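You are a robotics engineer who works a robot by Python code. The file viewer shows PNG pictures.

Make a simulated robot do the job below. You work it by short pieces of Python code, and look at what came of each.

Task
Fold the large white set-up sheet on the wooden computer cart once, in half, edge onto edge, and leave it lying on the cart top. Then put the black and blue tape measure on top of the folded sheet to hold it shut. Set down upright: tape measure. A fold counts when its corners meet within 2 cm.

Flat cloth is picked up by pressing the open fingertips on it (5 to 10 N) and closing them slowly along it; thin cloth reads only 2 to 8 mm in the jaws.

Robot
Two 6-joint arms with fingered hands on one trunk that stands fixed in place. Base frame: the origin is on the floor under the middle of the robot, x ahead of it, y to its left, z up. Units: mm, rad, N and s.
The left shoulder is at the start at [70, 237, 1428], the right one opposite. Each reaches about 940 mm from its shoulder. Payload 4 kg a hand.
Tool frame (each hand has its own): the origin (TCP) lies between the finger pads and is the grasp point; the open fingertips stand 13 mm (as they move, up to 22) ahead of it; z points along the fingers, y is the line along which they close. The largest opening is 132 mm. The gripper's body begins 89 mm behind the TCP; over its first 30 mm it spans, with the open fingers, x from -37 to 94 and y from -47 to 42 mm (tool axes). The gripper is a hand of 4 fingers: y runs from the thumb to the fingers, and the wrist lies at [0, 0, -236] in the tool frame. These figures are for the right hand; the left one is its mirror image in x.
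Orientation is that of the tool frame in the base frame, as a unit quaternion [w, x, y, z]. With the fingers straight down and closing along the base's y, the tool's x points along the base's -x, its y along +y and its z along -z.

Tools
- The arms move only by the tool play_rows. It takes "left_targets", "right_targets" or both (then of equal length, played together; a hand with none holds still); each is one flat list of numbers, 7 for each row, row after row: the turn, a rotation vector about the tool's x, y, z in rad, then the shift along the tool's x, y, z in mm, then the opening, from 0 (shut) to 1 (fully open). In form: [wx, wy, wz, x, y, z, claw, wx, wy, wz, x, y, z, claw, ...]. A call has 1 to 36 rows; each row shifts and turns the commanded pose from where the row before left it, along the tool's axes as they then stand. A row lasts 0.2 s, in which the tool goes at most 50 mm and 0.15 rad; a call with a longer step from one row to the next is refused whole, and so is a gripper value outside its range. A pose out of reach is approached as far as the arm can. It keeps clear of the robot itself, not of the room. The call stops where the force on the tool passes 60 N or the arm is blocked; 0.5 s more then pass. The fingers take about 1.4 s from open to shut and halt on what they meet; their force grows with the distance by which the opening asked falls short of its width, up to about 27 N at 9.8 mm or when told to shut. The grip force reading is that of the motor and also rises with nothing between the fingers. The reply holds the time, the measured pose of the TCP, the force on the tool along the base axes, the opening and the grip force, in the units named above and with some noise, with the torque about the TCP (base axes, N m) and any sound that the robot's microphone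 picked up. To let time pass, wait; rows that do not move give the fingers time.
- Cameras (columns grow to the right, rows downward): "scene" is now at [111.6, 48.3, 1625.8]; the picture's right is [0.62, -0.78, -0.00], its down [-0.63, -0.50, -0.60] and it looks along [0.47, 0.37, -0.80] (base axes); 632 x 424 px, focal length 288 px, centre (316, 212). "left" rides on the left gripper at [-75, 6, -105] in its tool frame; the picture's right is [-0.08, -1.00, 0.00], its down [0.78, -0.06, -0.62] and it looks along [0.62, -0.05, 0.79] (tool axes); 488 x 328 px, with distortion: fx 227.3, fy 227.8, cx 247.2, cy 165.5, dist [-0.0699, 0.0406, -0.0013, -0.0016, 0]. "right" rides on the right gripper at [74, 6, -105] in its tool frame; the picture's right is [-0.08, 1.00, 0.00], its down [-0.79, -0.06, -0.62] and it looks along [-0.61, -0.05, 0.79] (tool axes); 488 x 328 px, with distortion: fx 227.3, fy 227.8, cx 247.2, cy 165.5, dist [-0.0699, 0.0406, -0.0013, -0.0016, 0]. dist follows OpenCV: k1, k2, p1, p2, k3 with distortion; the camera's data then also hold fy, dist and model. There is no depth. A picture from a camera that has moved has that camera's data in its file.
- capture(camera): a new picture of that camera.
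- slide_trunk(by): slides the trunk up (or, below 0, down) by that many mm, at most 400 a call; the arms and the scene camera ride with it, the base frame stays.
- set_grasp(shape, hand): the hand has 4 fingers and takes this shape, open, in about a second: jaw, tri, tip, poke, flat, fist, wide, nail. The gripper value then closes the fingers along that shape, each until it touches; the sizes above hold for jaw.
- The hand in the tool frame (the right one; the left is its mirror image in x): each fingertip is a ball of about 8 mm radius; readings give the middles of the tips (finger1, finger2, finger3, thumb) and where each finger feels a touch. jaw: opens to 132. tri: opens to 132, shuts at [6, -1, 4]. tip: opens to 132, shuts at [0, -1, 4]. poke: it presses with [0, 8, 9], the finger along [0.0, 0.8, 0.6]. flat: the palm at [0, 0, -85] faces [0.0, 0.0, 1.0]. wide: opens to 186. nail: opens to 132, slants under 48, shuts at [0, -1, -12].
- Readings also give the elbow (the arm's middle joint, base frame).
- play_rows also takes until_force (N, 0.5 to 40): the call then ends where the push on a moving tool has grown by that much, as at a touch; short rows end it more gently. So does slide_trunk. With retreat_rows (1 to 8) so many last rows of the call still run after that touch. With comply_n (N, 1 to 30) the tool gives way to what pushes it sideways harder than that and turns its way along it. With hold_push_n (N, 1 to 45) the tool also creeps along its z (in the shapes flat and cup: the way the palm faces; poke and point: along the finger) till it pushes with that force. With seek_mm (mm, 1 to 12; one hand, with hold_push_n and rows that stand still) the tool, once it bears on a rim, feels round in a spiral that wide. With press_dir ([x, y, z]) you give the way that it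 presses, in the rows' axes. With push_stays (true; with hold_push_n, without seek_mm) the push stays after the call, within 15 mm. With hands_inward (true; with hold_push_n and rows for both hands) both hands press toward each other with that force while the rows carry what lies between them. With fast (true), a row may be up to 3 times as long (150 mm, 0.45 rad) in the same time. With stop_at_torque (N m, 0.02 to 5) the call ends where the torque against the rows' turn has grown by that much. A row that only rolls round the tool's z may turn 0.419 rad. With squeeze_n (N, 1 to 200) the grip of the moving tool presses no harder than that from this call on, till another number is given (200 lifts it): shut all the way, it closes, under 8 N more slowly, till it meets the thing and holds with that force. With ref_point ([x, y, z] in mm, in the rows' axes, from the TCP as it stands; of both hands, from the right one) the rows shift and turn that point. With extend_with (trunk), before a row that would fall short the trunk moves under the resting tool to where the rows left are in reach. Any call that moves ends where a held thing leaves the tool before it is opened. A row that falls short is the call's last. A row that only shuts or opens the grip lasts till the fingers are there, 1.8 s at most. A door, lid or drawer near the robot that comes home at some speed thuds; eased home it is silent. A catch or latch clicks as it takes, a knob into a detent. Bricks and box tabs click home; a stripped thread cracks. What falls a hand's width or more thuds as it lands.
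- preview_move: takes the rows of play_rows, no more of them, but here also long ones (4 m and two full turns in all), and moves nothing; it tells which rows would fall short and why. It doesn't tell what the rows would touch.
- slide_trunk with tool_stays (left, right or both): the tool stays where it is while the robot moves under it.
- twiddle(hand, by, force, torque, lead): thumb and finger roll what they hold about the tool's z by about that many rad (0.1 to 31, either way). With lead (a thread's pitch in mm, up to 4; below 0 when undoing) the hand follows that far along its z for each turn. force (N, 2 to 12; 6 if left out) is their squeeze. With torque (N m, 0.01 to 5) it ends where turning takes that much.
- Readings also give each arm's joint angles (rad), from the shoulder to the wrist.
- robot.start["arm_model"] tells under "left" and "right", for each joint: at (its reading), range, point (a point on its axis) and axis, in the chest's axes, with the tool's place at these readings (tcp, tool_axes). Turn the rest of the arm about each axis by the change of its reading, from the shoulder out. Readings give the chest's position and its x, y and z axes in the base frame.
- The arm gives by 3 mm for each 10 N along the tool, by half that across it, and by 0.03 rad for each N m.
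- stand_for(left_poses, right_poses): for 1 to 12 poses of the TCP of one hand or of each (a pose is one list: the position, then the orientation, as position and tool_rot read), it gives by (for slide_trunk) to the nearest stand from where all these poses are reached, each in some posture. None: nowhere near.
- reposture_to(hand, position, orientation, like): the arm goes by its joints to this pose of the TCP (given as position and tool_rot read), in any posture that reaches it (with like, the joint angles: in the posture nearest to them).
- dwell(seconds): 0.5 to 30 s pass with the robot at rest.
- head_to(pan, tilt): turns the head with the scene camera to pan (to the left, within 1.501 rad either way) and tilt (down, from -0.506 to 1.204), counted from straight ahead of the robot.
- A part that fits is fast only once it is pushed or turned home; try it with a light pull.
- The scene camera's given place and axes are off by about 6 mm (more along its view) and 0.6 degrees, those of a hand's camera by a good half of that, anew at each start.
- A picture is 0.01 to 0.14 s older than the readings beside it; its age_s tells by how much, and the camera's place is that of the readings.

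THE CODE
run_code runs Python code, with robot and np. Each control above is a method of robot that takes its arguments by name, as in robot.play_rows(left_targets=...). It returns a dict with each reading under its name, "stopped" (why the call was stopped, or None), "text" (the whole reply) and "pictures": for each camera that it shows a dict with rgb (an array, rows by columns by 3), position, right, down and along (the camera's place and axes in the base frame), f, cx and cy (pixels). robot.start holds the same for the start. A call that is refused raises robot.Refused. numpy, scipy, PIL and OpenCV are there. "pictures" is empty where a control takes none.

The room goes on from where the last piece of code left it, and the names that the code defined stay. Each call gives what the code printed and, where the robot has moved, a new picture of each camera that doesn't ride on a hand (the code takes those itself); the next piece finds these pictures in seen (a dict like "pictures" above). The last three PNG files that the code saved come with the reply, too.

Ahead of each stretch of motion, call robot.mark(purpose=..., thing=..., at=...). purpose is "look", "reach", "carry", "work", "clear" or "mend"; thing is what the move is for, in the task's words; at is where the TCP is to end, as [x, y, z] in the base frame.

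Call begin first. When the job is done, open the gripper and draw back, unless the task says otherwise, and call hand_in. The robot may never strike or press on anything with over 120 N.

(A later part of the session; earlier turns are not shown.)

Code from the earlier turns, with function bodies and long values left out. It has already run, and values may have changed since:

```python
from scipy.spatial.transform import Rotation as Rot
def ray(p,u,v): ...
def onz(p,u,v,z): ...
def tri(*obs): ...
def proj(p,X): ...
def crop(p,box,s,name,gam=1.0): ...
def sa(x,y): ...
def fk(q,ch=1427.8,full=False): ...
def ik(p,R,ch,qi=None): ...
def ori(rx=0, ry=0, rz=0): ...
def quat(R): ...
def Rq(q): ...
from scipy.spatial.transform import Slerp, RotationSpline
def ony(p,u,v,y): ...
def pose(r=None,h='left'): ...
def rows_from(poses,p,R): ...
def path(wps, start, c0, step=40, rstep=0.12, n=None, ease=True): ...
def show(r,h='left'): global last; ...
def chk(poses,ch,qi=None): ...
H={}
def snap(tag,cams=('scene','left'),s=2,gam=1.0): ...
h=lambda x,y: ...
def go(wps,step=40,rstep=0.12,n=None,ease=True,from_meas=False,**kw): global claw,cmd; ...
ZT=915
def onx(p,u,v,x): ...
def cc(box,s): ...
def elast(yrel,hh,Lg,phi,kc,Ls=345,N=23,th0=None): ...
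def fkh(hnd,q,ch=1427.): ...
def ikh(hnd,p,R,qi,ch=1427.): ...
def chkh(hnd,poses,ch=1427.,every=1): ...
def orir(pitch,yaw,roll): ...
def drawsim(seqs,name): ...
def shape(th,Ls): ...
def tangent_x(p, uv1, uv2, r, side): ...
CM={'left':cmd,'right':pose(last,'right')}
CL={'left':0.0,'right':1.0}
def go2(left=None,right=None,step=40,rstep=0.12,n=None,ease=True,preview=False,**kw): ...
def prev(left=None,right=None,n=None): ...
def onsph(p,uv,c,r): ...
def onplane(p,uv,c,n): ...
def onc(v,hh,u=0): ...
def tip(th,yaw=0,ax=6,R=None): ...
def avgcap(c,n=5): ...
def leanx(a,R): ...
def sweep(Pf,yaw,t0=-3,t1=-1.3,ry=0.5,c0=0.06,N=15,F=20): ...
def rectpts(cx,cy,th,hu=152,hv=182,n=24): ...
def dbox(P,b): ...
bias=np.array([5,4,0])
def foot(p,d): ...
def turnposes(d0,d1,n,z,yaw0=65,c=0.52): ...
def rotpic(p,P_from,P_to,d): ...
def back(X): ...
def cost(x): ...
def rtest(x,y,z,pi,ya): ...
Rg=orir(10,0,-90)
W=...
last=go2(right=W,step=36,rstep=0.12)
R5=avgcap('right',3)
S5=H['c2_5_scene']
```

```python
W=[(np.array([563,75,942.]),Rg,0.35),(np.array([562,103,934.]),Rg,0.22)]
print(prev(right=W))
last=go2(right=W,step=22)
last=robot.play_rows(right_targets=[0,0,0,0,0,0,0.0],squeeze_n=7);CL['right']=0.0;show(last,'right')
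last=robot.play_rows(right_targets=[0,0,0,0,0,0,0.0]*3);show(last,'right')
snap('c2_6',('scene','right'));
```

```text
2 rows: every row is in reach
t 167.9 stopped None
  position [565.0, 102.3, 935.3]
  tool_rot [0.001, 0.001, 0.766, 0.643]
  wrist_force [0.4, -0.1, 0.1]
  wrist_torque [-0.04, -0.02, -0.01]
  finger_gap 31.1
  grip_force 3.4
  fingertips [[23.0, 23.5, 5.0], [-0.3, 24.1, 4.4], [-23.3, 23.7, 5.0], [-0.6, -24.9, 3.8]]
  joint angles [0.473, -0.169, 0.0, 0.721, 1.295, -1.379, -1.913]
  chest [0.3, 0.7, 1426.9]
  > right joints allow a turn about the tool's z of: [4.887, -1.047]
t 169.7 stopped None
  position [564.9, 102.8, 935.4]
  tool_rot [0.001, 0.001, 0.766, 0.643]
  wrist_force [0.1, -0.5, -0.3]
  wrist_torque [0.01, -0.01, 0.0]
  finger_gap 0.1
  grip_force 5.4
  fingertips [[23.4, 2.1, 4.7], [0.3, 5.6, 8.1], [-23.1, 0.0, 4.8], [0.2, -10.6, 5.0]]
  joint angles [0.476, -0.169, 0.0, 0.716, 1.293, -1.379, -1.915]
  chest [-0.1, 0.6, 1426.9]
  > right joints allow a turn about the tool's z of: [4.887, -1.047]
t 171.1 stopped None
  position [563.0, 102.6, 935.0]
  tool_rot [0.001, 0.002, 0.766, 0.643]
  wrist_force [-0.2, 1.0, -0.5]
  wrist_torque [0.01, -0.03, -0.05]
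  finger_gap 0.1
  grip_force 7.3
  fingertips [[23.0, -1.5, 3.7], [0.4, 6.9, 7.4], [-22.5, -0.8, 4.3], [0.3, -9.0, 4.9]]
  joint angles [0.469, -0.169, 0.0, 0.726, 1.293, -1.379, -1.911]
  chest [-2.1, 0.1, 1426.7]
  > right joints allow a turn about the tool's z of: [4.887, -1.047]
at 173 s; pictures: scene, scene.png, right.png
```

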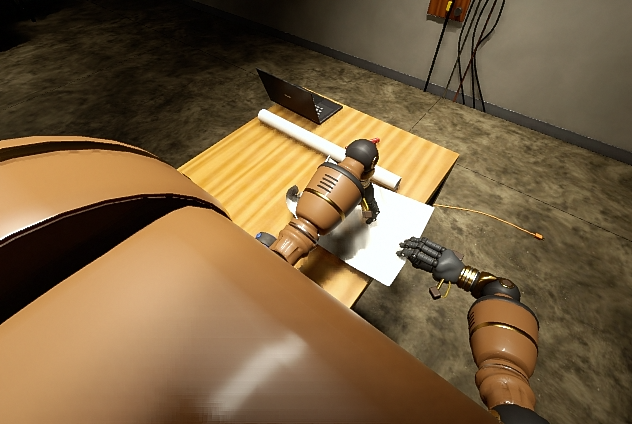

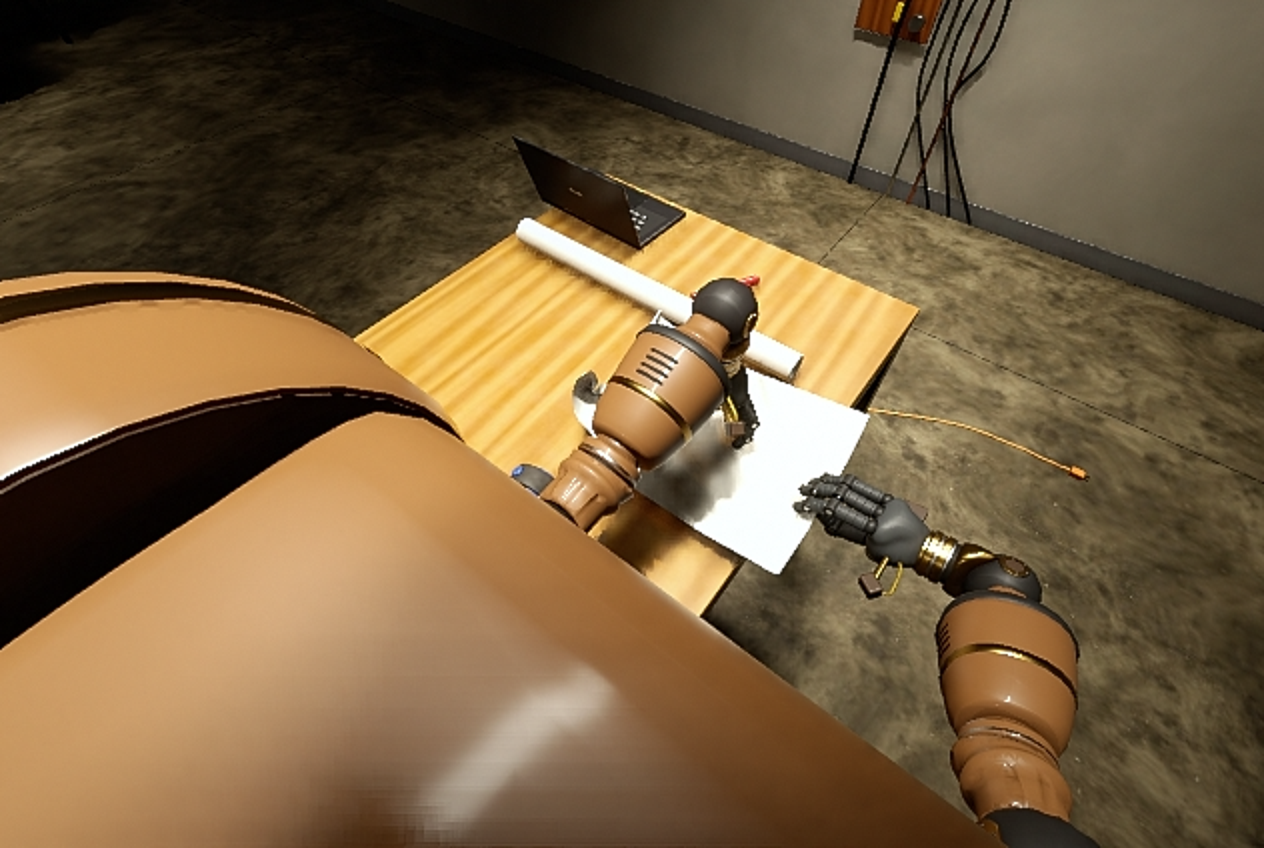

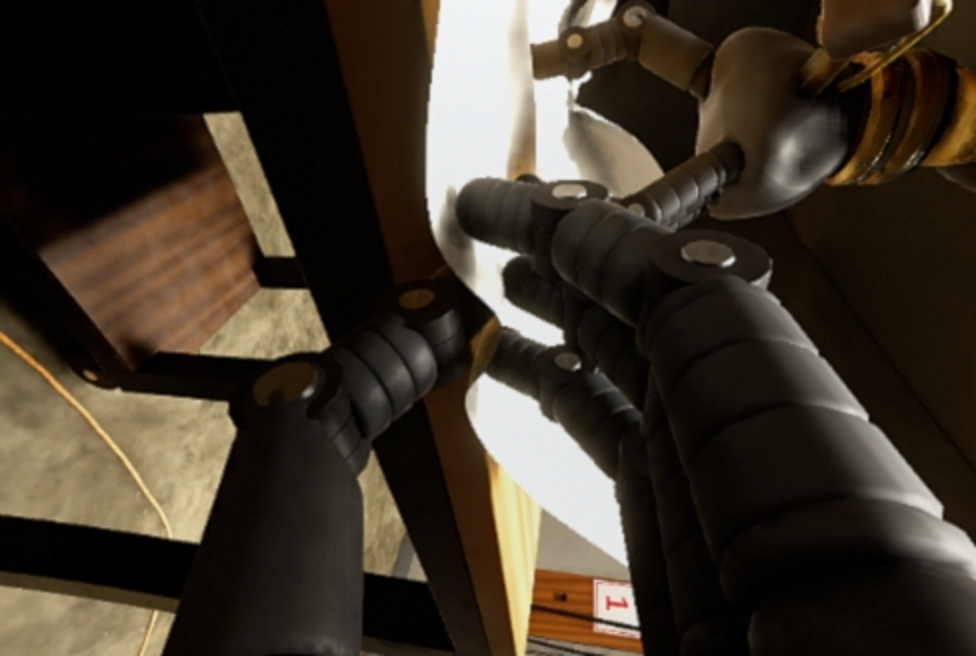

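```python
Rl=ori(40,0,0)
WL=[(np.array([570,277,962.]),ori(0,0,-125),0.52),(np.array([572,290,1000.]),ori(0,4,-60),0.48),(np.array([577,325,985.]),Rl,0.42)]
WR=[(np.array([561,103,925.]),Rg,0.0)]
print(prev(left=WL,right=WR))
chkh('left',path(WL,CM['left'],.5,48,0.14,None,False),every=4)
```

```text
19 rows: every row is in reach
[570. 277. 961.] [ 0.4   0.1   0.    1.51  0.1  -1.91 -0.63] 0.0 elb [ 238.  272. 1111.] wr [ 570.  277. 1197.]
[571. 283. 990.] [ 0.42  0.14  0.    1.56  0.17 -1.98 -0.08] 0.0 elb [ 244.  286. 1116.] wr [ 569.  291. 1226.]
[ 572.  289. 1000.] [ 0.42  0.17  0.    1.59  0.24 -1.98  0.47] 0.0 elb [ 242.  298. 1118.] wr [ 565.  303. 1236.]
[573. 300. 999.] [ 0.36  0.04  0.    1.67 -0.19 -1.91  0.81] 0.0 elb [ 226.  250. 1104.] wr [ 546.  250. 1229.]
[576. 316. 993.] [ 0.37 -0.11  0.    1.55 -0.67 -1.8   1.17] 0.0 elb [ 226.  197. 1106.] wr [ 558.  193. 1194.]
[577. 325. 985.] [ 0.41 -0.14  0.    1.41 -0.85 -1.77  1.43] 0.0 elb [ 238.  185. 1114.] wr [ 577.  173. 1166.]
at 173 s; pictures: scene
```

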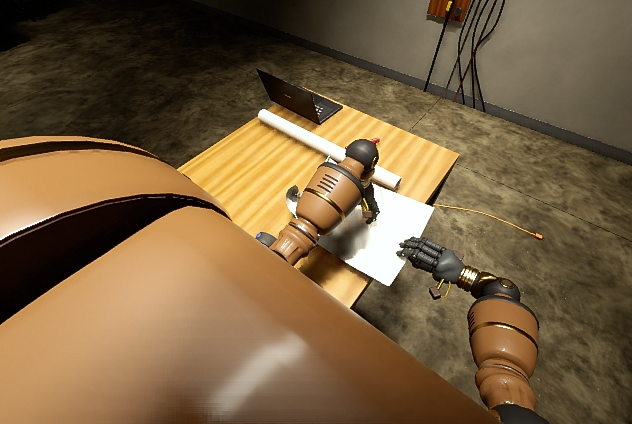

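```python
robot.mark(purpose='reach',thing='set-up sheet',at=[577,400,945])
last=go2(left=WL,right=WR,step=30,rstep=0.14)
CM['left']=pose(last,'left')
snap('c2_7',('scene',));
L=avgcap('left',3);H['c2_7l']=L;crop(L,(0,0,488,328),2.4,'left.png',gam=0.8)
Rr=avgcap('right',3);H['c2_7r']=Rr;crop(Rr,(0,0,488,328),2,'right.png',gam=0.9)
```

```text
t 178.2 stopped None
  position [577.9, 322.2, 981.4]
  tool_rot [-0.002, 0.001, 0.94, 0.342]
  wrist_force [0.9, -0.5, 0.3]
  wrist_torque [-0.02, 0.03, 0.02]
  finger_gap 56.8
  grip_force 0.0
  fingertips [[-23.0, 36.3, 5.3], [0.2, 37.2, 4.8], [22.6, 36.2, 5.8], [0.9, -37.9, 3.4]]
  joint angles [0.408, -0.147, 0.0, 1.393, -0.852, -1.768, 1.436]
  chest [0.9, -0.4, 1427.4]
  > left joints allow a turn about the tool's z of: [4.363, -1.571]
  > right joints allow a turn about the tool's z of: [4.887, -1.047]
t 178.2 stopped None
  position [564.1, 101.9, 925.7]
  tool_rot [0.001, 0.001, 0.766, 0.643]
  wrist_force [-0.2, -0.7, 0.1]
  wrist_torque [0.01, 0.02, -0.02]
  finger_gap 0.1
  grip_force 7.2
  fingertips [[23.0, -1.5, 3.7], [0.4, 6.9, 7.4], [-22.8, -1.9, 3.8], [0.3, -9.0, 4.9]]
  joint angles [0.492, -0.164, 0.0, 0.66, 1.309, -1.368, -1.955]
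  chest [0.9, -0.4, 1427.4]
  > left joints allow a turn about the tool's z of: [4.363, -1.571]
  > right joints allow a turn about the tool's z of: [4.887, -1.047]
at 178 s; pictures: scene, scene.png, left.png, right.png
```

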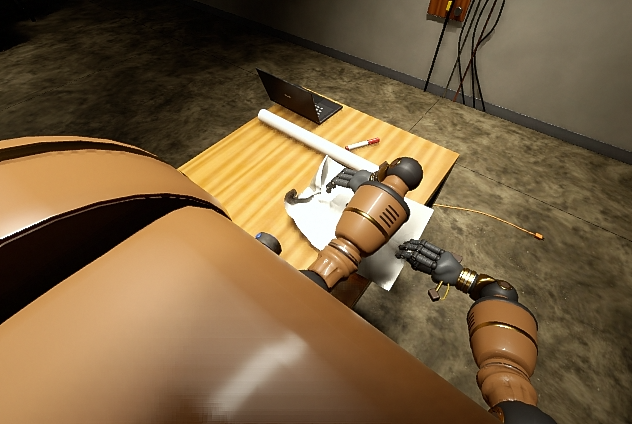

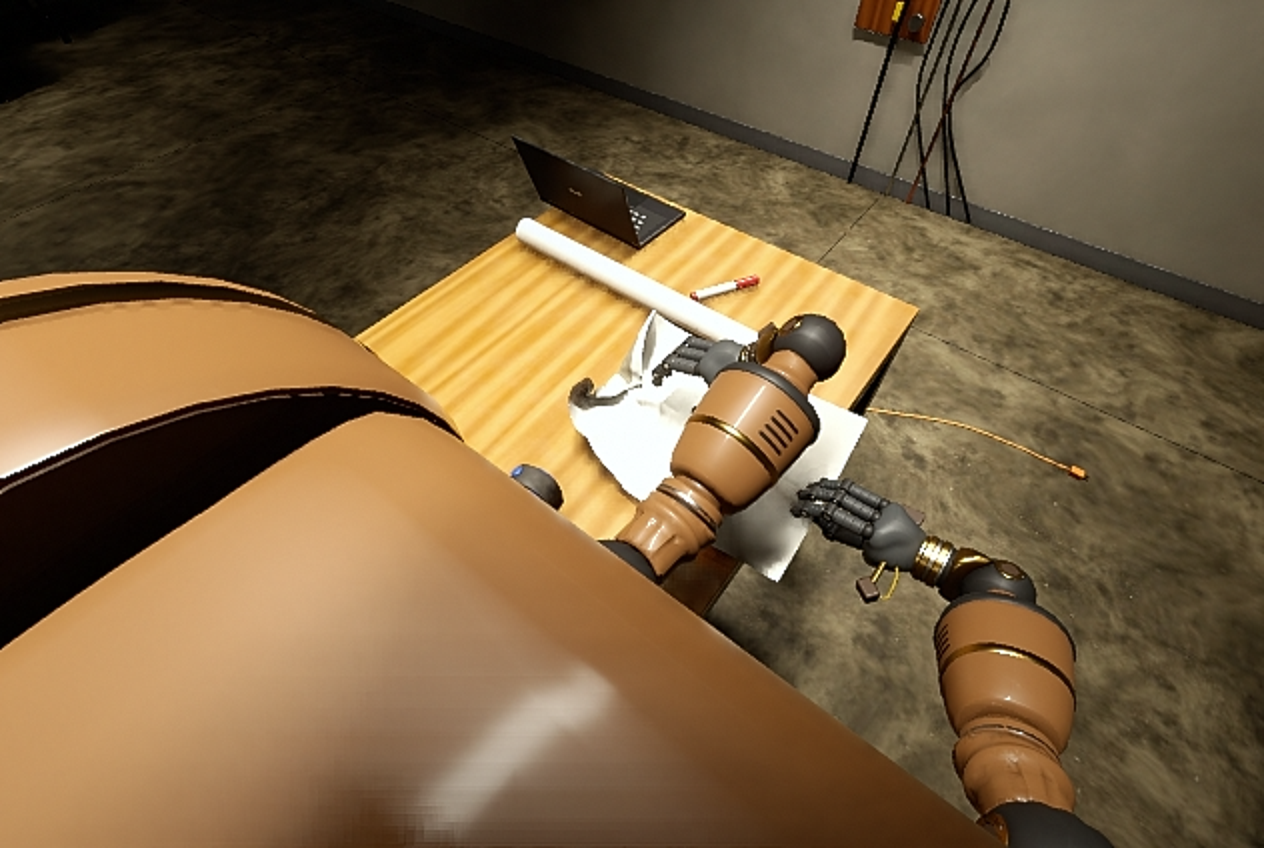

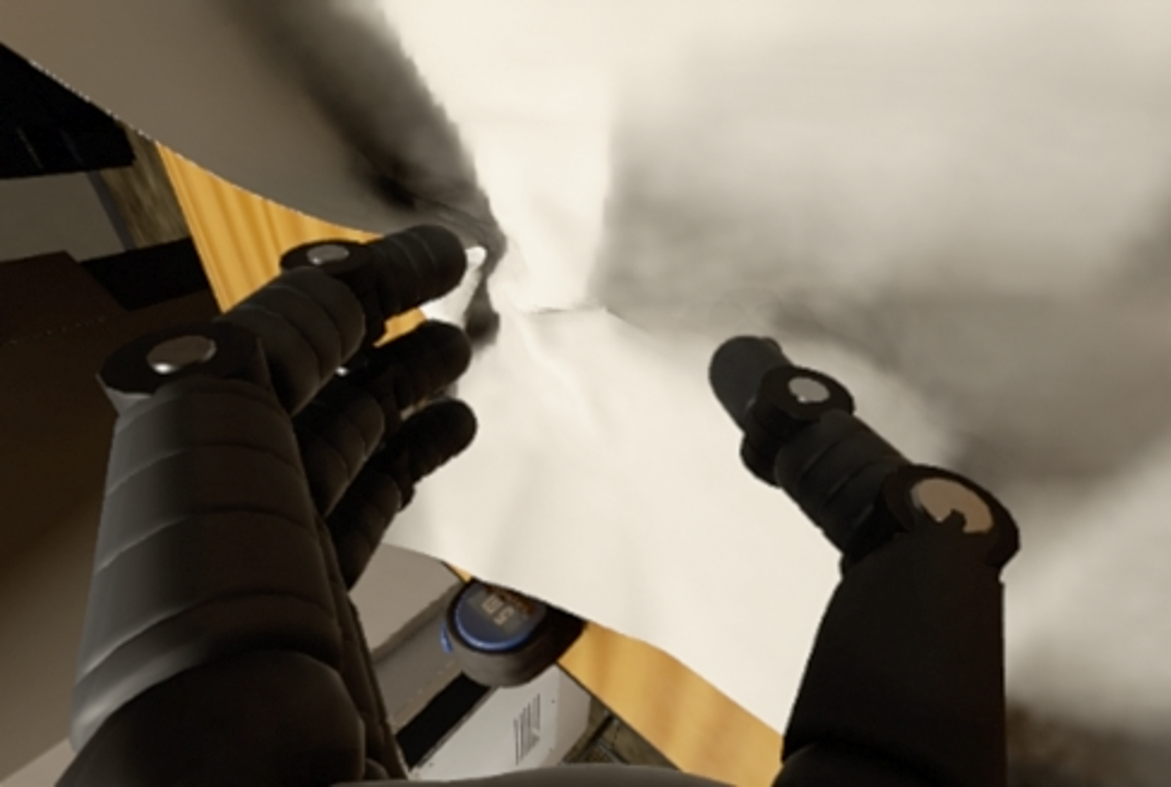

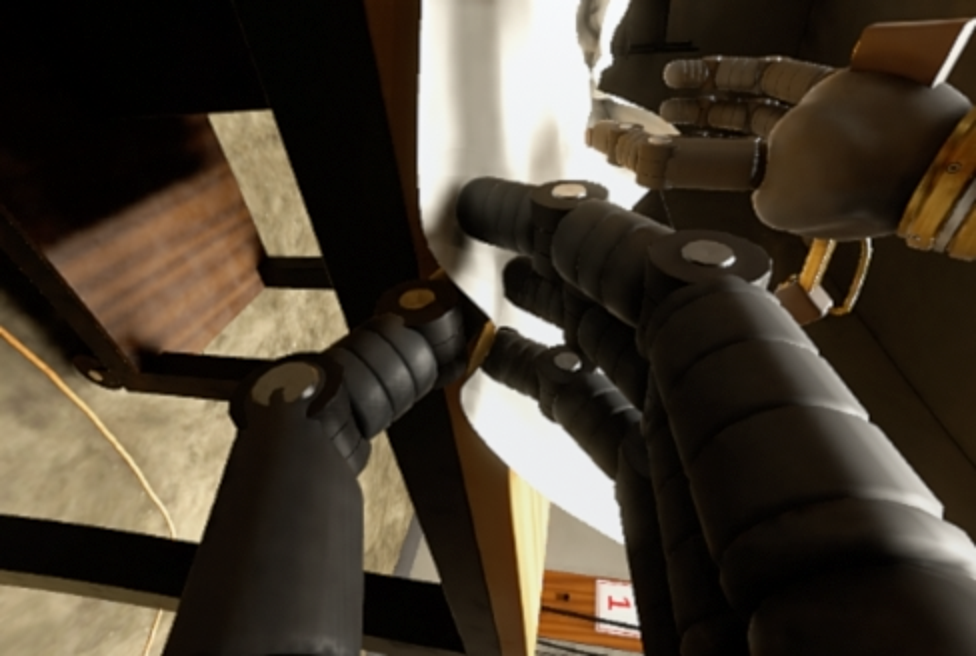

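```python
S=avgcap('scene',6);H['c2_7s']=S
crop(S,(275,145,365,225),11,'a.png',gam=2.5)
crop(L,(130,60,290,190),6.5,'b.png',gam=1.3)
crop(Rr,(260,0,380,110),8,'c.png',gam=2.0)
X=np.array([577,396,945.])
print(proj(S,X),proj(L,X),proj(Rr,X))
```

```text
[[321.36 194.97]] [[207.16 103.1 ]] [[292.78  53.88]]
at 178 s; pictures: a.png, b.png, c.png
```

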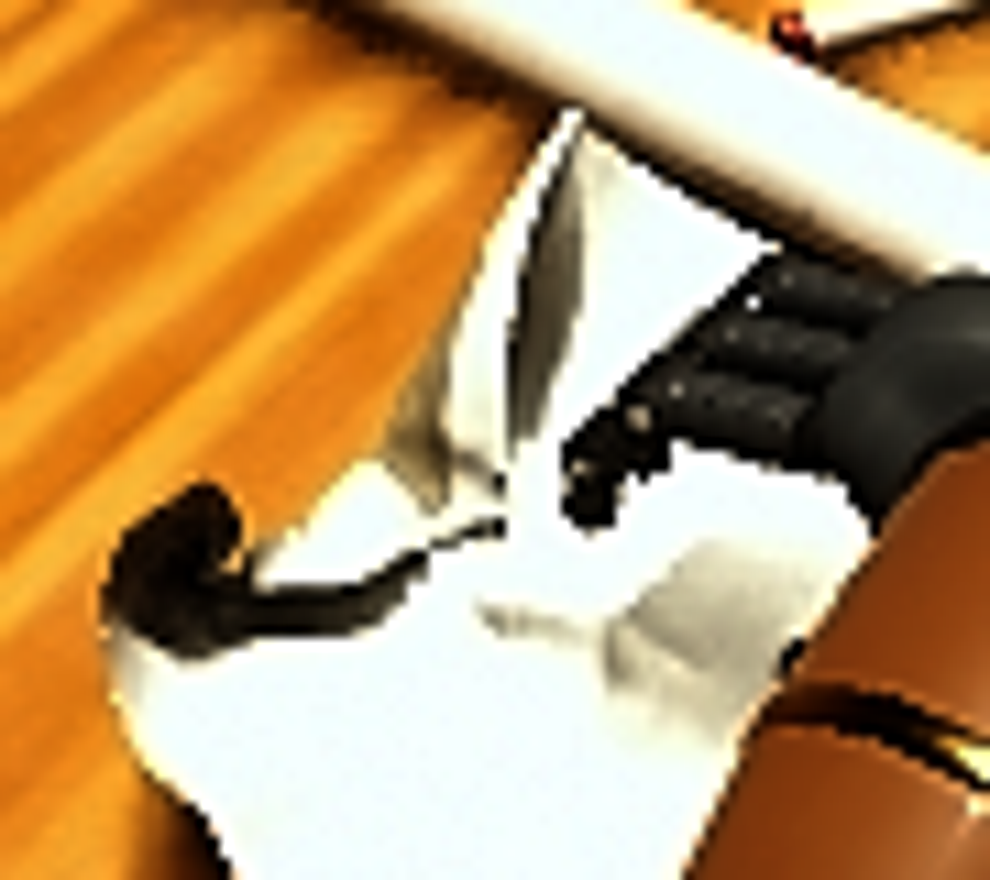

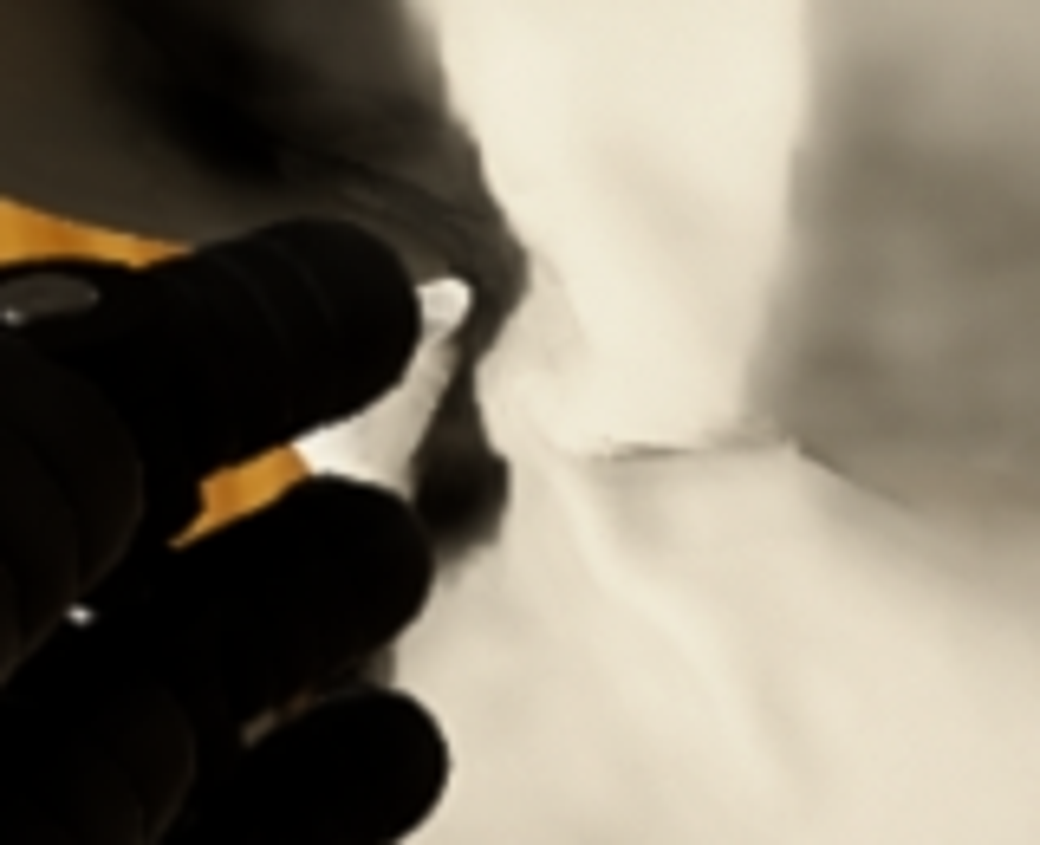

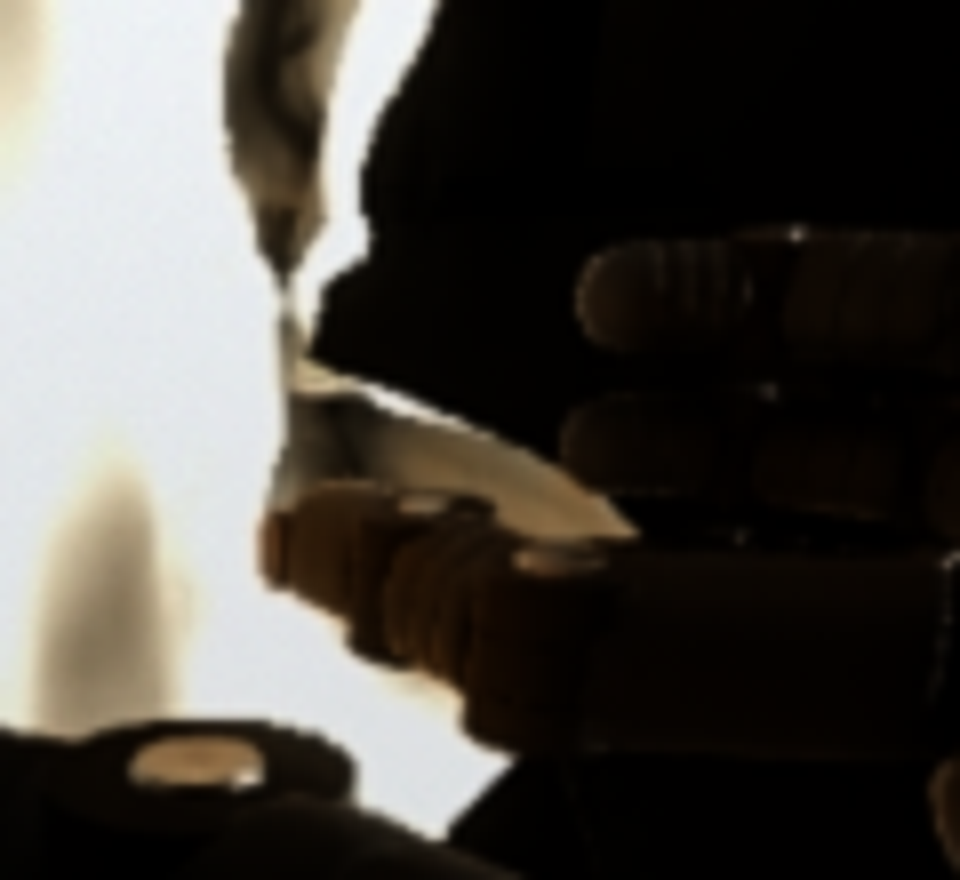

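```python
cs_=cc((275,145),11);cl_=cc((130,60),6.5);cr_=cc((260,0),8);cL=cc((0,0),2.4)
Sb=dict(S);Sb['position']=np.array(S['position'])-bias
print('tip',tri((Sb,*cs_(500,505)),(L,*cl_(470,295)),(Rr,*cr_(285,300))))
print('tip SL',tri((Sb,*cs_(500,505)),(L,*cl_(470,295))))
# far wing edge: intersect L rays with curve seen in S
def curve_match(pa,ptsa,pb,ptsb):
    B=np.vstack([np.array(a)+(np.array(b)-a)*t for a,b in zip(ptsb[:-1],ptsb[1:]) for t in np.linspace(0,1,15)])
    for a in ptsa:
        res=[tri((pa,*a),(pb,*b)) for b in B];i=np.argmin([r[1][0] for r in res]);print(res[i][0].round(0),round(res[i][1][0],1),i)
curve_match(L,[cL(0,40),cL(130,125),cL(270,200),cL(375,235)],Sb,[cs_(580,115),cs_(535,215),cs_(508,330),cs_(508,470)])
print('R-L');curve_match(L,[cL(0,40),cL(130,125),cL(270,200),cL(375,235)],Rr,[cr_(300,392),cr_(370,395),cr_(480,430),cr_(560,470),cr_(640,535)])
print('near wing');curve_match(Rr,[cr_(410,0),cr_(350,30),cr_(325,130),cr_(322,220)],Sb,[cs_(215,490),cs_(240,560),cs_(270,590),cs_(370,580),cs_(430,540),cs_(500,515)])
for pt in [(575,110),(390,450),(365,460),(255,560),(105,600),(150,780),(210,490)]: print(pt,[onz(Sb,*cs_(*pt),z).round(0) for z in (930,960,990)])
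```

```text
tip (array([568.3 , 403.47, 949.1 ]), [np.float64(10.653434092156015), np.float64(6.387093540212976), np.float64(14.123583103121584)])
tip SL (array([577.13, 400.23, 951.19]), [np.float64(3.298555040549382), np.float64(3.2985550405492456)])
[ 635.  423. 1041.] 0.2 2
[ 621.  422. 1029.] 0.3 11
[ 601.  416. 1006.] 0.3 26
[588. 408. 983.] 0.5 37
R-L
[ 622.  537. 1025.] 0.0 47
[ 607.  489. 1014.] 0.0 43
[590. 449. 994.] 0.1 32
[579. 429. 971.] 0.0 18
near wing
[509. 439. 969.] 0.1 13
[513. 437. 958.] 0.0 22
[532. 468. 955.] 0.2 0
[542. 412. 954.] 0.2 50
(575, 110) [array([744., 500., 930.]), array([716., 481., 960.]), array([689., 461., 990.])]
(390, 450) [array([591., 454., 930.]), array([570., 436., 960.]), array([550., 418., 990.])]
(365, 460) [array([584., 457., 930.]), array([563., 439., 960.]), array([543., 421., 990.])]
(255, 560) [array([534., 457., 930.]), array([516., 440., 960.]), array([497., 422., 990.])]
(105, 600) [array([496., 481., 930.]), array([479., 462., 960.]), array([463., 443., 990.])]
(150, 780) [array([457., 429., 930.]), array([441., 412., 960.]), array([426., 395., 990.])]
(210, 490) [array([546., 485., 930.]), array([527., 466., 960.]), array([508., 447., 990.])]
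at 178 s; pictures: none, as the robot has not moved
```

```python
def thumbpose(T,lean,c,yaw=0):
    R=ori(lean,0,yaw);return (np.array(T,float)-R@np.array([0,-(9.5+66*c),4.0]),R,c)
W=[thumbpose((586,325,948),50,0.85),thumbpose((592,365,931),58,1.0),thumbpose((588,405,927),58,1.0)]
print(prev(left=W))
robot.mark(purpose='mend',thing='set-up sheet',at=list(W[-1][0].round(0)))
last=go2(left=W,step=18,rstep=0.07)
show(last,'right')
snap('c2_8',('scene',));
L=avgcap('left',3);H['c2_8l']=L;crop(L,(0,0,488,328),2.4,'left.png',gam=0.8)
Rr=avgcap('right',3);H['c2_8r']=Rr;crop(Rr,(200,0,488,200),4,'right.png',gam=1.5)
```

```text
4 rows: every row is in reach
t 181.4 stopped None
  position [585.6, 441.9, 994.4]
  tool_rot [0.001, -0.001, 0.875, 0.483]
  wrist_force [0.8, -0.1, 0.3]
  wrist_torque [-0.01, 0.01, 0.01]
  finger_gap 131.7
  grip_force 0.0
  fingertips [[-22.7, 74.1, 4.0], [-0.5, 74.0, 5.6], [22.1, 75.1, 4.9], [-0.4, -76.1, 3.0]]
  joint angles [0.415, 0.014, 0.0, 1.274, -1.0, -1.634, 1.471]
  chest [1.2, 0.1, 1427.4]
  > left joints allow a turn about the tool's z of: [4.363, -1.396]
t 181.4 stopped None
  position [564.6, 101.4, 924.5]
  tool_rot [0.001, 0.003, 0.766, 0.643]
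  wrist_force [0.8, 0.0, 0.4]
  wrist_torque [-0.02, -0.02, 0.04]
  finger_gap 0.1
  grip_force 7.1
  fingertips [[23.0, -1.5, 3.7], [0.4, 6.9, 7.4], [-22.8, -1.9, 3.8], [0.3, -9.0, 4.9]]
  joint angles [0.496, -0.164, 0.0, 0.653, 1.309, -1.368, -1.958]
  chest [1.2, 0.1, 1427.4]
  > left joints allow a turn about the tool's z of: [4.363, -1.396]
at 182 s; pictures: scene, scene.png, left.png, right.png
```

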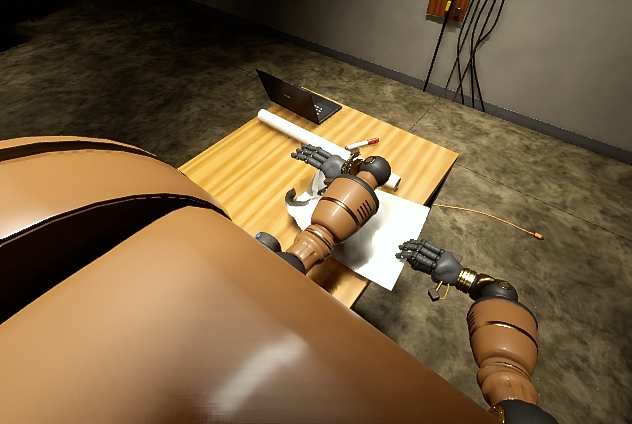

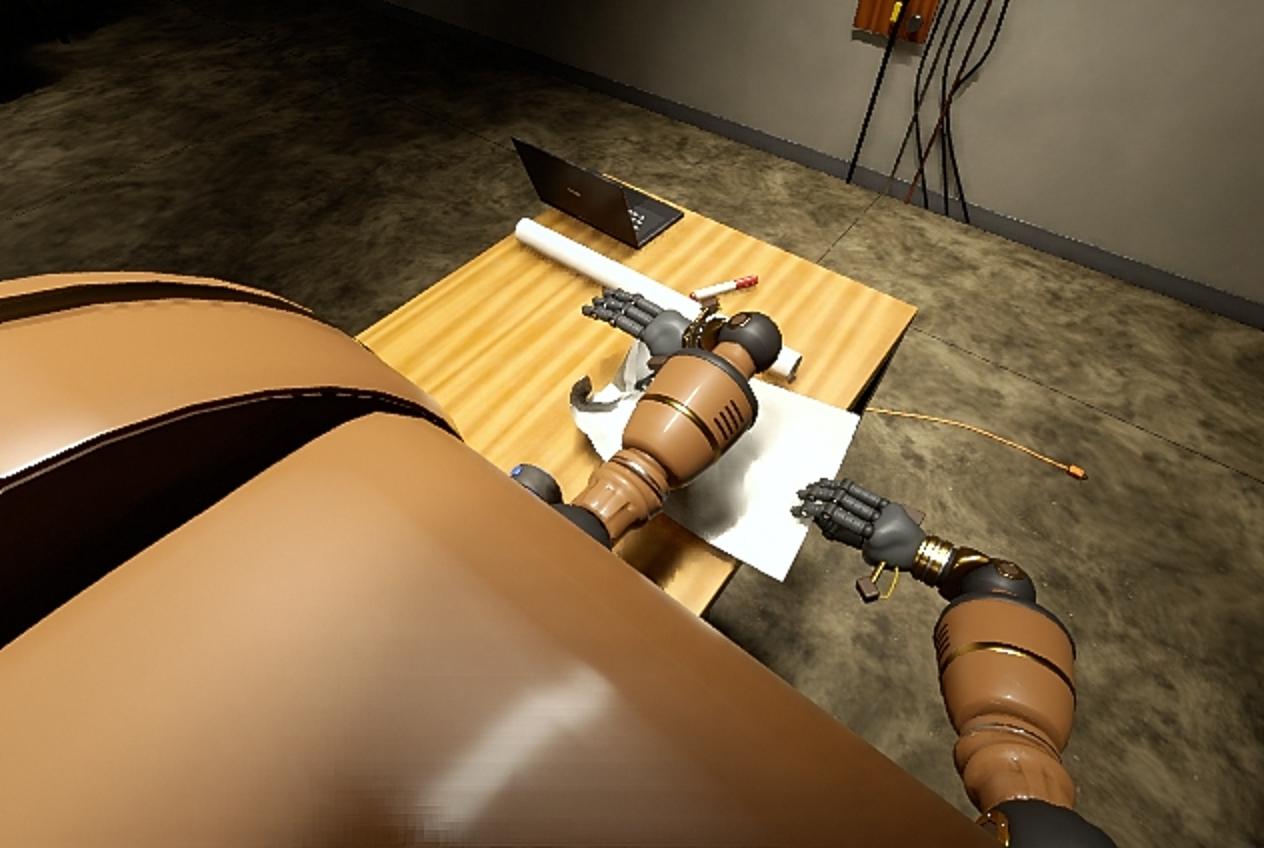

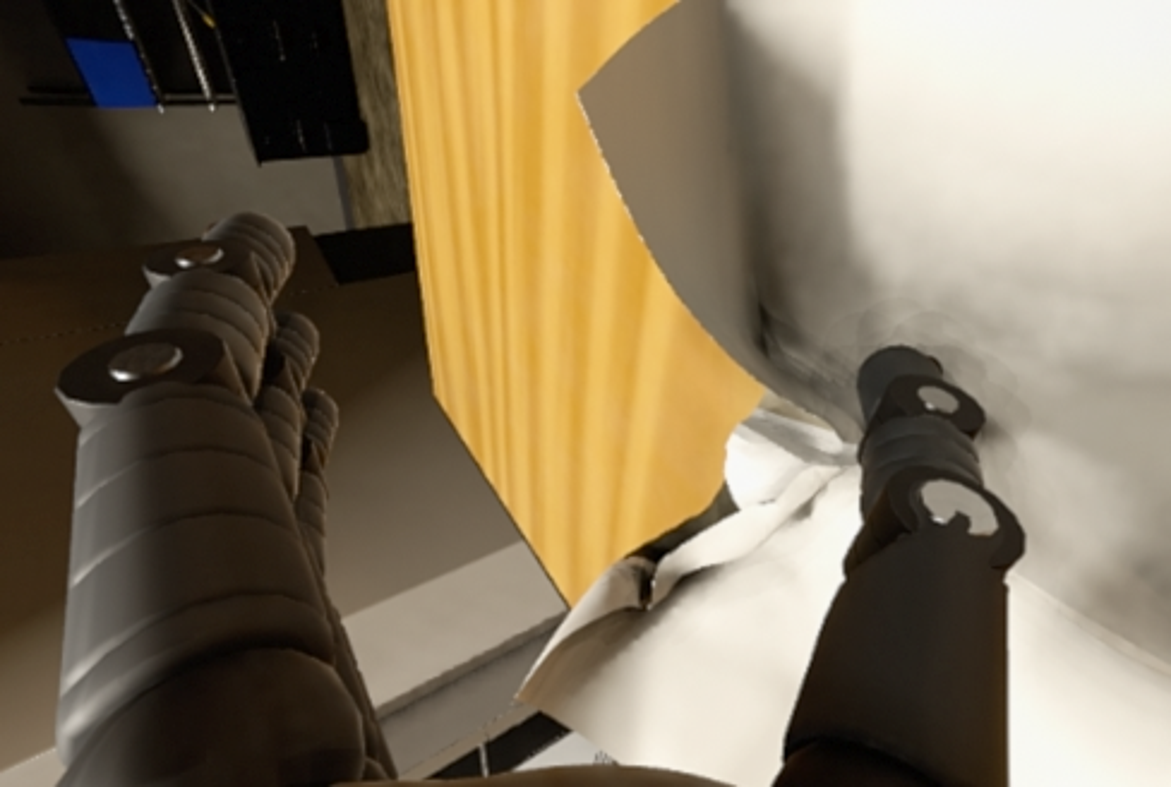

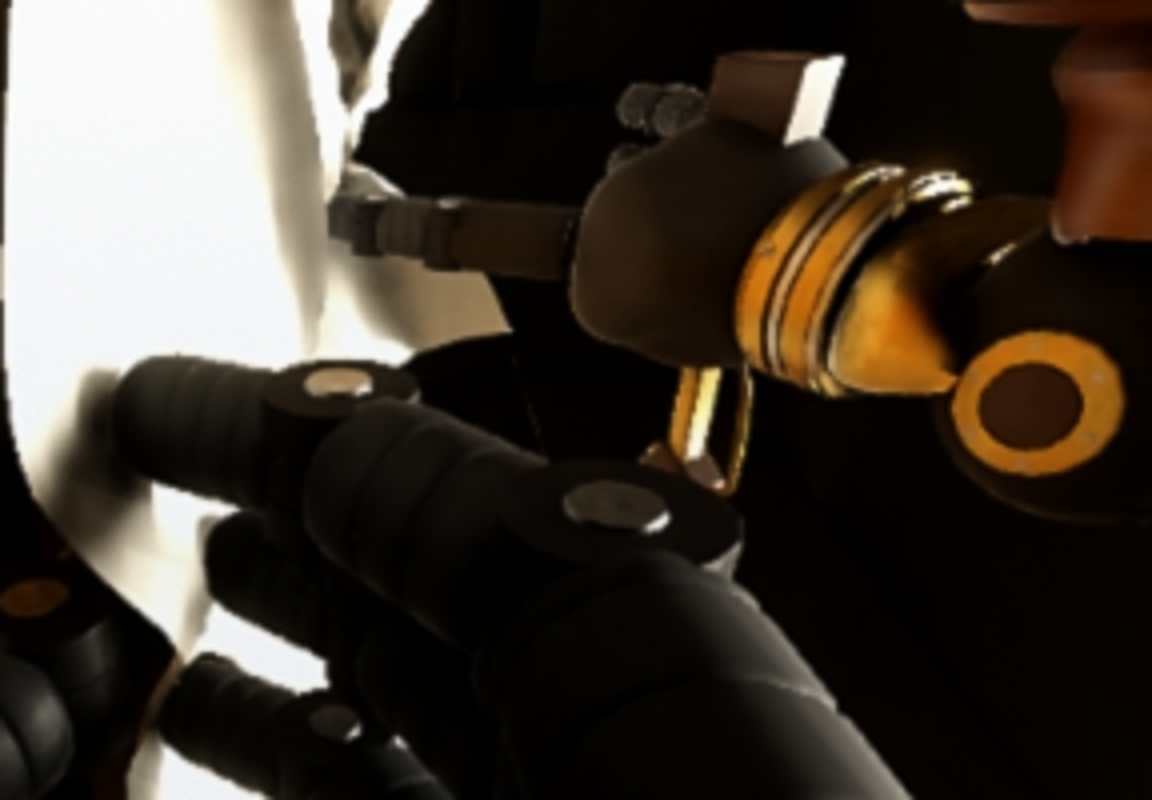

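```python
cr_=cc((200,0),4)
S=avgcap('scene',4);H['c2_8s']=S;Sb=dict(S);Sb['position']=np.array(S['position'])-bias
print('far corner',tri((L,*cL(578,92)),(Rr,*cr_(510,332))))
print('tip',tri((L,*cL(850,455)),(Rr,*cr_(345,145))))
print('near corner',tri((L,*cL(518,697)),(Sb,*h(586,378))))
for pt in [(850,455),(765,392),(730,470),(780,520),(650,585),(700,330)]: print(pt,[onz(L,*cL(*pt),z).round(0) for z in (920,935,950,965)])
crop(L,(240,110,440,300),5,'a.png',gam=1.0)
crop(S,(275,145,365,225),10,'b.png',gam=2.0)
```

```text
far corner (array([ 642.6 ,  438.41, 1008.71]), [np.float64(4.444799728579688), np.float64(4.4447997285798255)])
tip (array([556.7 , 407.73, 931.35]), [np.float64(4.674405268687784), np.float64(4.674405268687937)])
near corner (array([ 485.01,  424.92, 1024.93]), [np.float64(1.4497395197639134), np.float64(1.4497395197639416)])
(850, 455) [array([554., 410., 920.]), array([565., 404., 935.]), array([577., 399., 950.]), array([589., 393., 965.])]
(765, 392) [array([553., 446., 920.]), array([565., 436., 935.]), array([577., 426., 950.]), array([589., 416., 965.])]
(730, 470) [array([512., 449., 920.]), array([528., 439., 935.]), array([545., 429., 950.]), array([561., 419., 965.])]
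(780, 520) [array([511., 422., 920.]), array([527., 415., 935.]), array([544., 408., 950.]), array([561., 400., 965.])]
(650, 585) [array([399., 474., 920.]), array([428., 461., 935.]), array([457., 448., 950.]), array([486., 435., 965.])]
(700, 330) [array([558., 481., 920.]), array([569., 468., 935.]), array([580., 454., 950.]), array([592., 440., 965.])]
at 182 s; pictures: a.png, b.png
```

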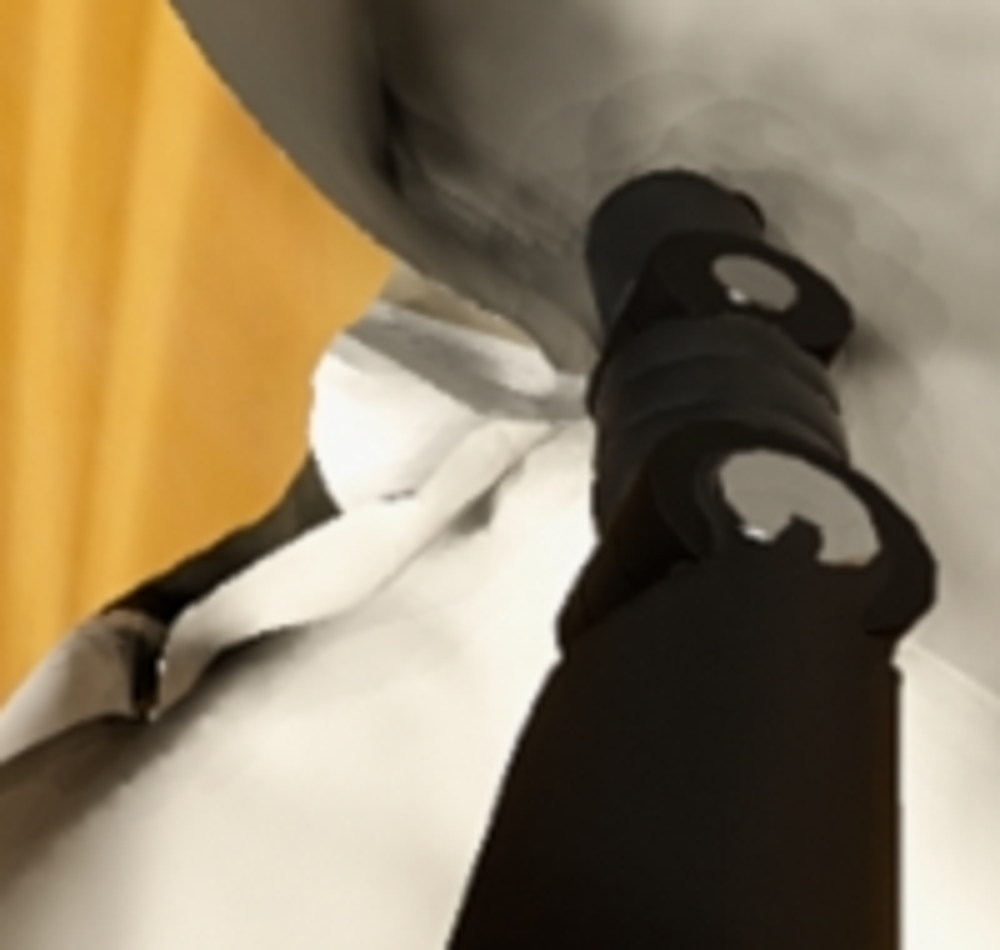

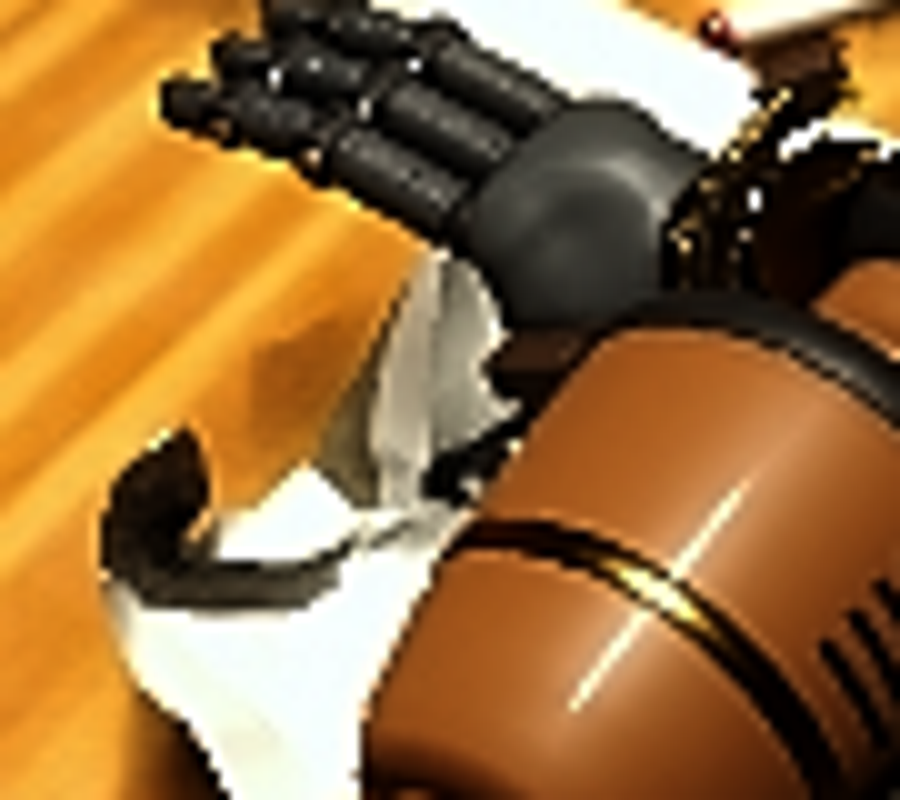

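```python
W=[thumbpose((582,427,926.5),58,1.0),thumbpose((572,455,926.5),56,1.0)]
robot.mark(purpose='mend',thing='set-up sheet',at=list(W[-1][0].round(0)))
last=go2(left=W,n=8,until_force=8)
show(last,'right')
snap('c2_9',('scene',));
L=avgcap('left',3);H['c2_9l']=L;crop(L,(0,0,488,328),2.4,'left.png',gam=0.9)
Rr=avgcap('right',3);H['c2_9r']=Rr;crop(Rr,(150,0,488,250),3,'right.png',gam=1.5)
```

```text
t 184.4 stopped None
  position [568.8, 495.1, 993.1]
  tool_rot [-0.002, -0.002, 0.885, 0.466]
  wrist_force [0.2, -3.2, 0.9]
  wrist_torque [-0.32, 0.0, 0.02]
  finger_gap 131.8
  grip_force 0.0
  fingertips [[-22.7, 74.1, 4.0], [-0.5, 74.0, 5.6], [22.1, 75.1, 4.9], [0.2, -78.3, 1.8]]
  joint angles [0.377, 0.136, 0.0, 1.337, -0.845, -1.63, 1.435]
  chest [0.4, -0.2, 1427.4]
  > left joints allow a turn about the tool's z of: [4.363, -1.571]
t 184.4 stopped None
  position [562.6, 103.7, 923.9]
  tool_rot [0.001, 0.002, 0.766, 0.642]
  wrist_force [0.5, 3.3, 0.5]
  wrist_torque [0.04, -0.01, 0.04]
  finger_gap 0.1
  grip_force 7.7
  fingertips [[23.4, -2.5, 2.6], [0.4, 6.9, 7.4], [-22.8, -1.9, 3.8], [0.3, -9.0, 4.9]]
  joint angles [0.496, -0.166, 0.0, 0.653, 1.309, -1.367, -1.958]
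  chest [0.4, -0.2, 1427.4]
  > left joints allow a turn about the tool's z of: [4.363, -1.571]
at 185 s; pictures: scene, scene.png, left.png, right.png
```

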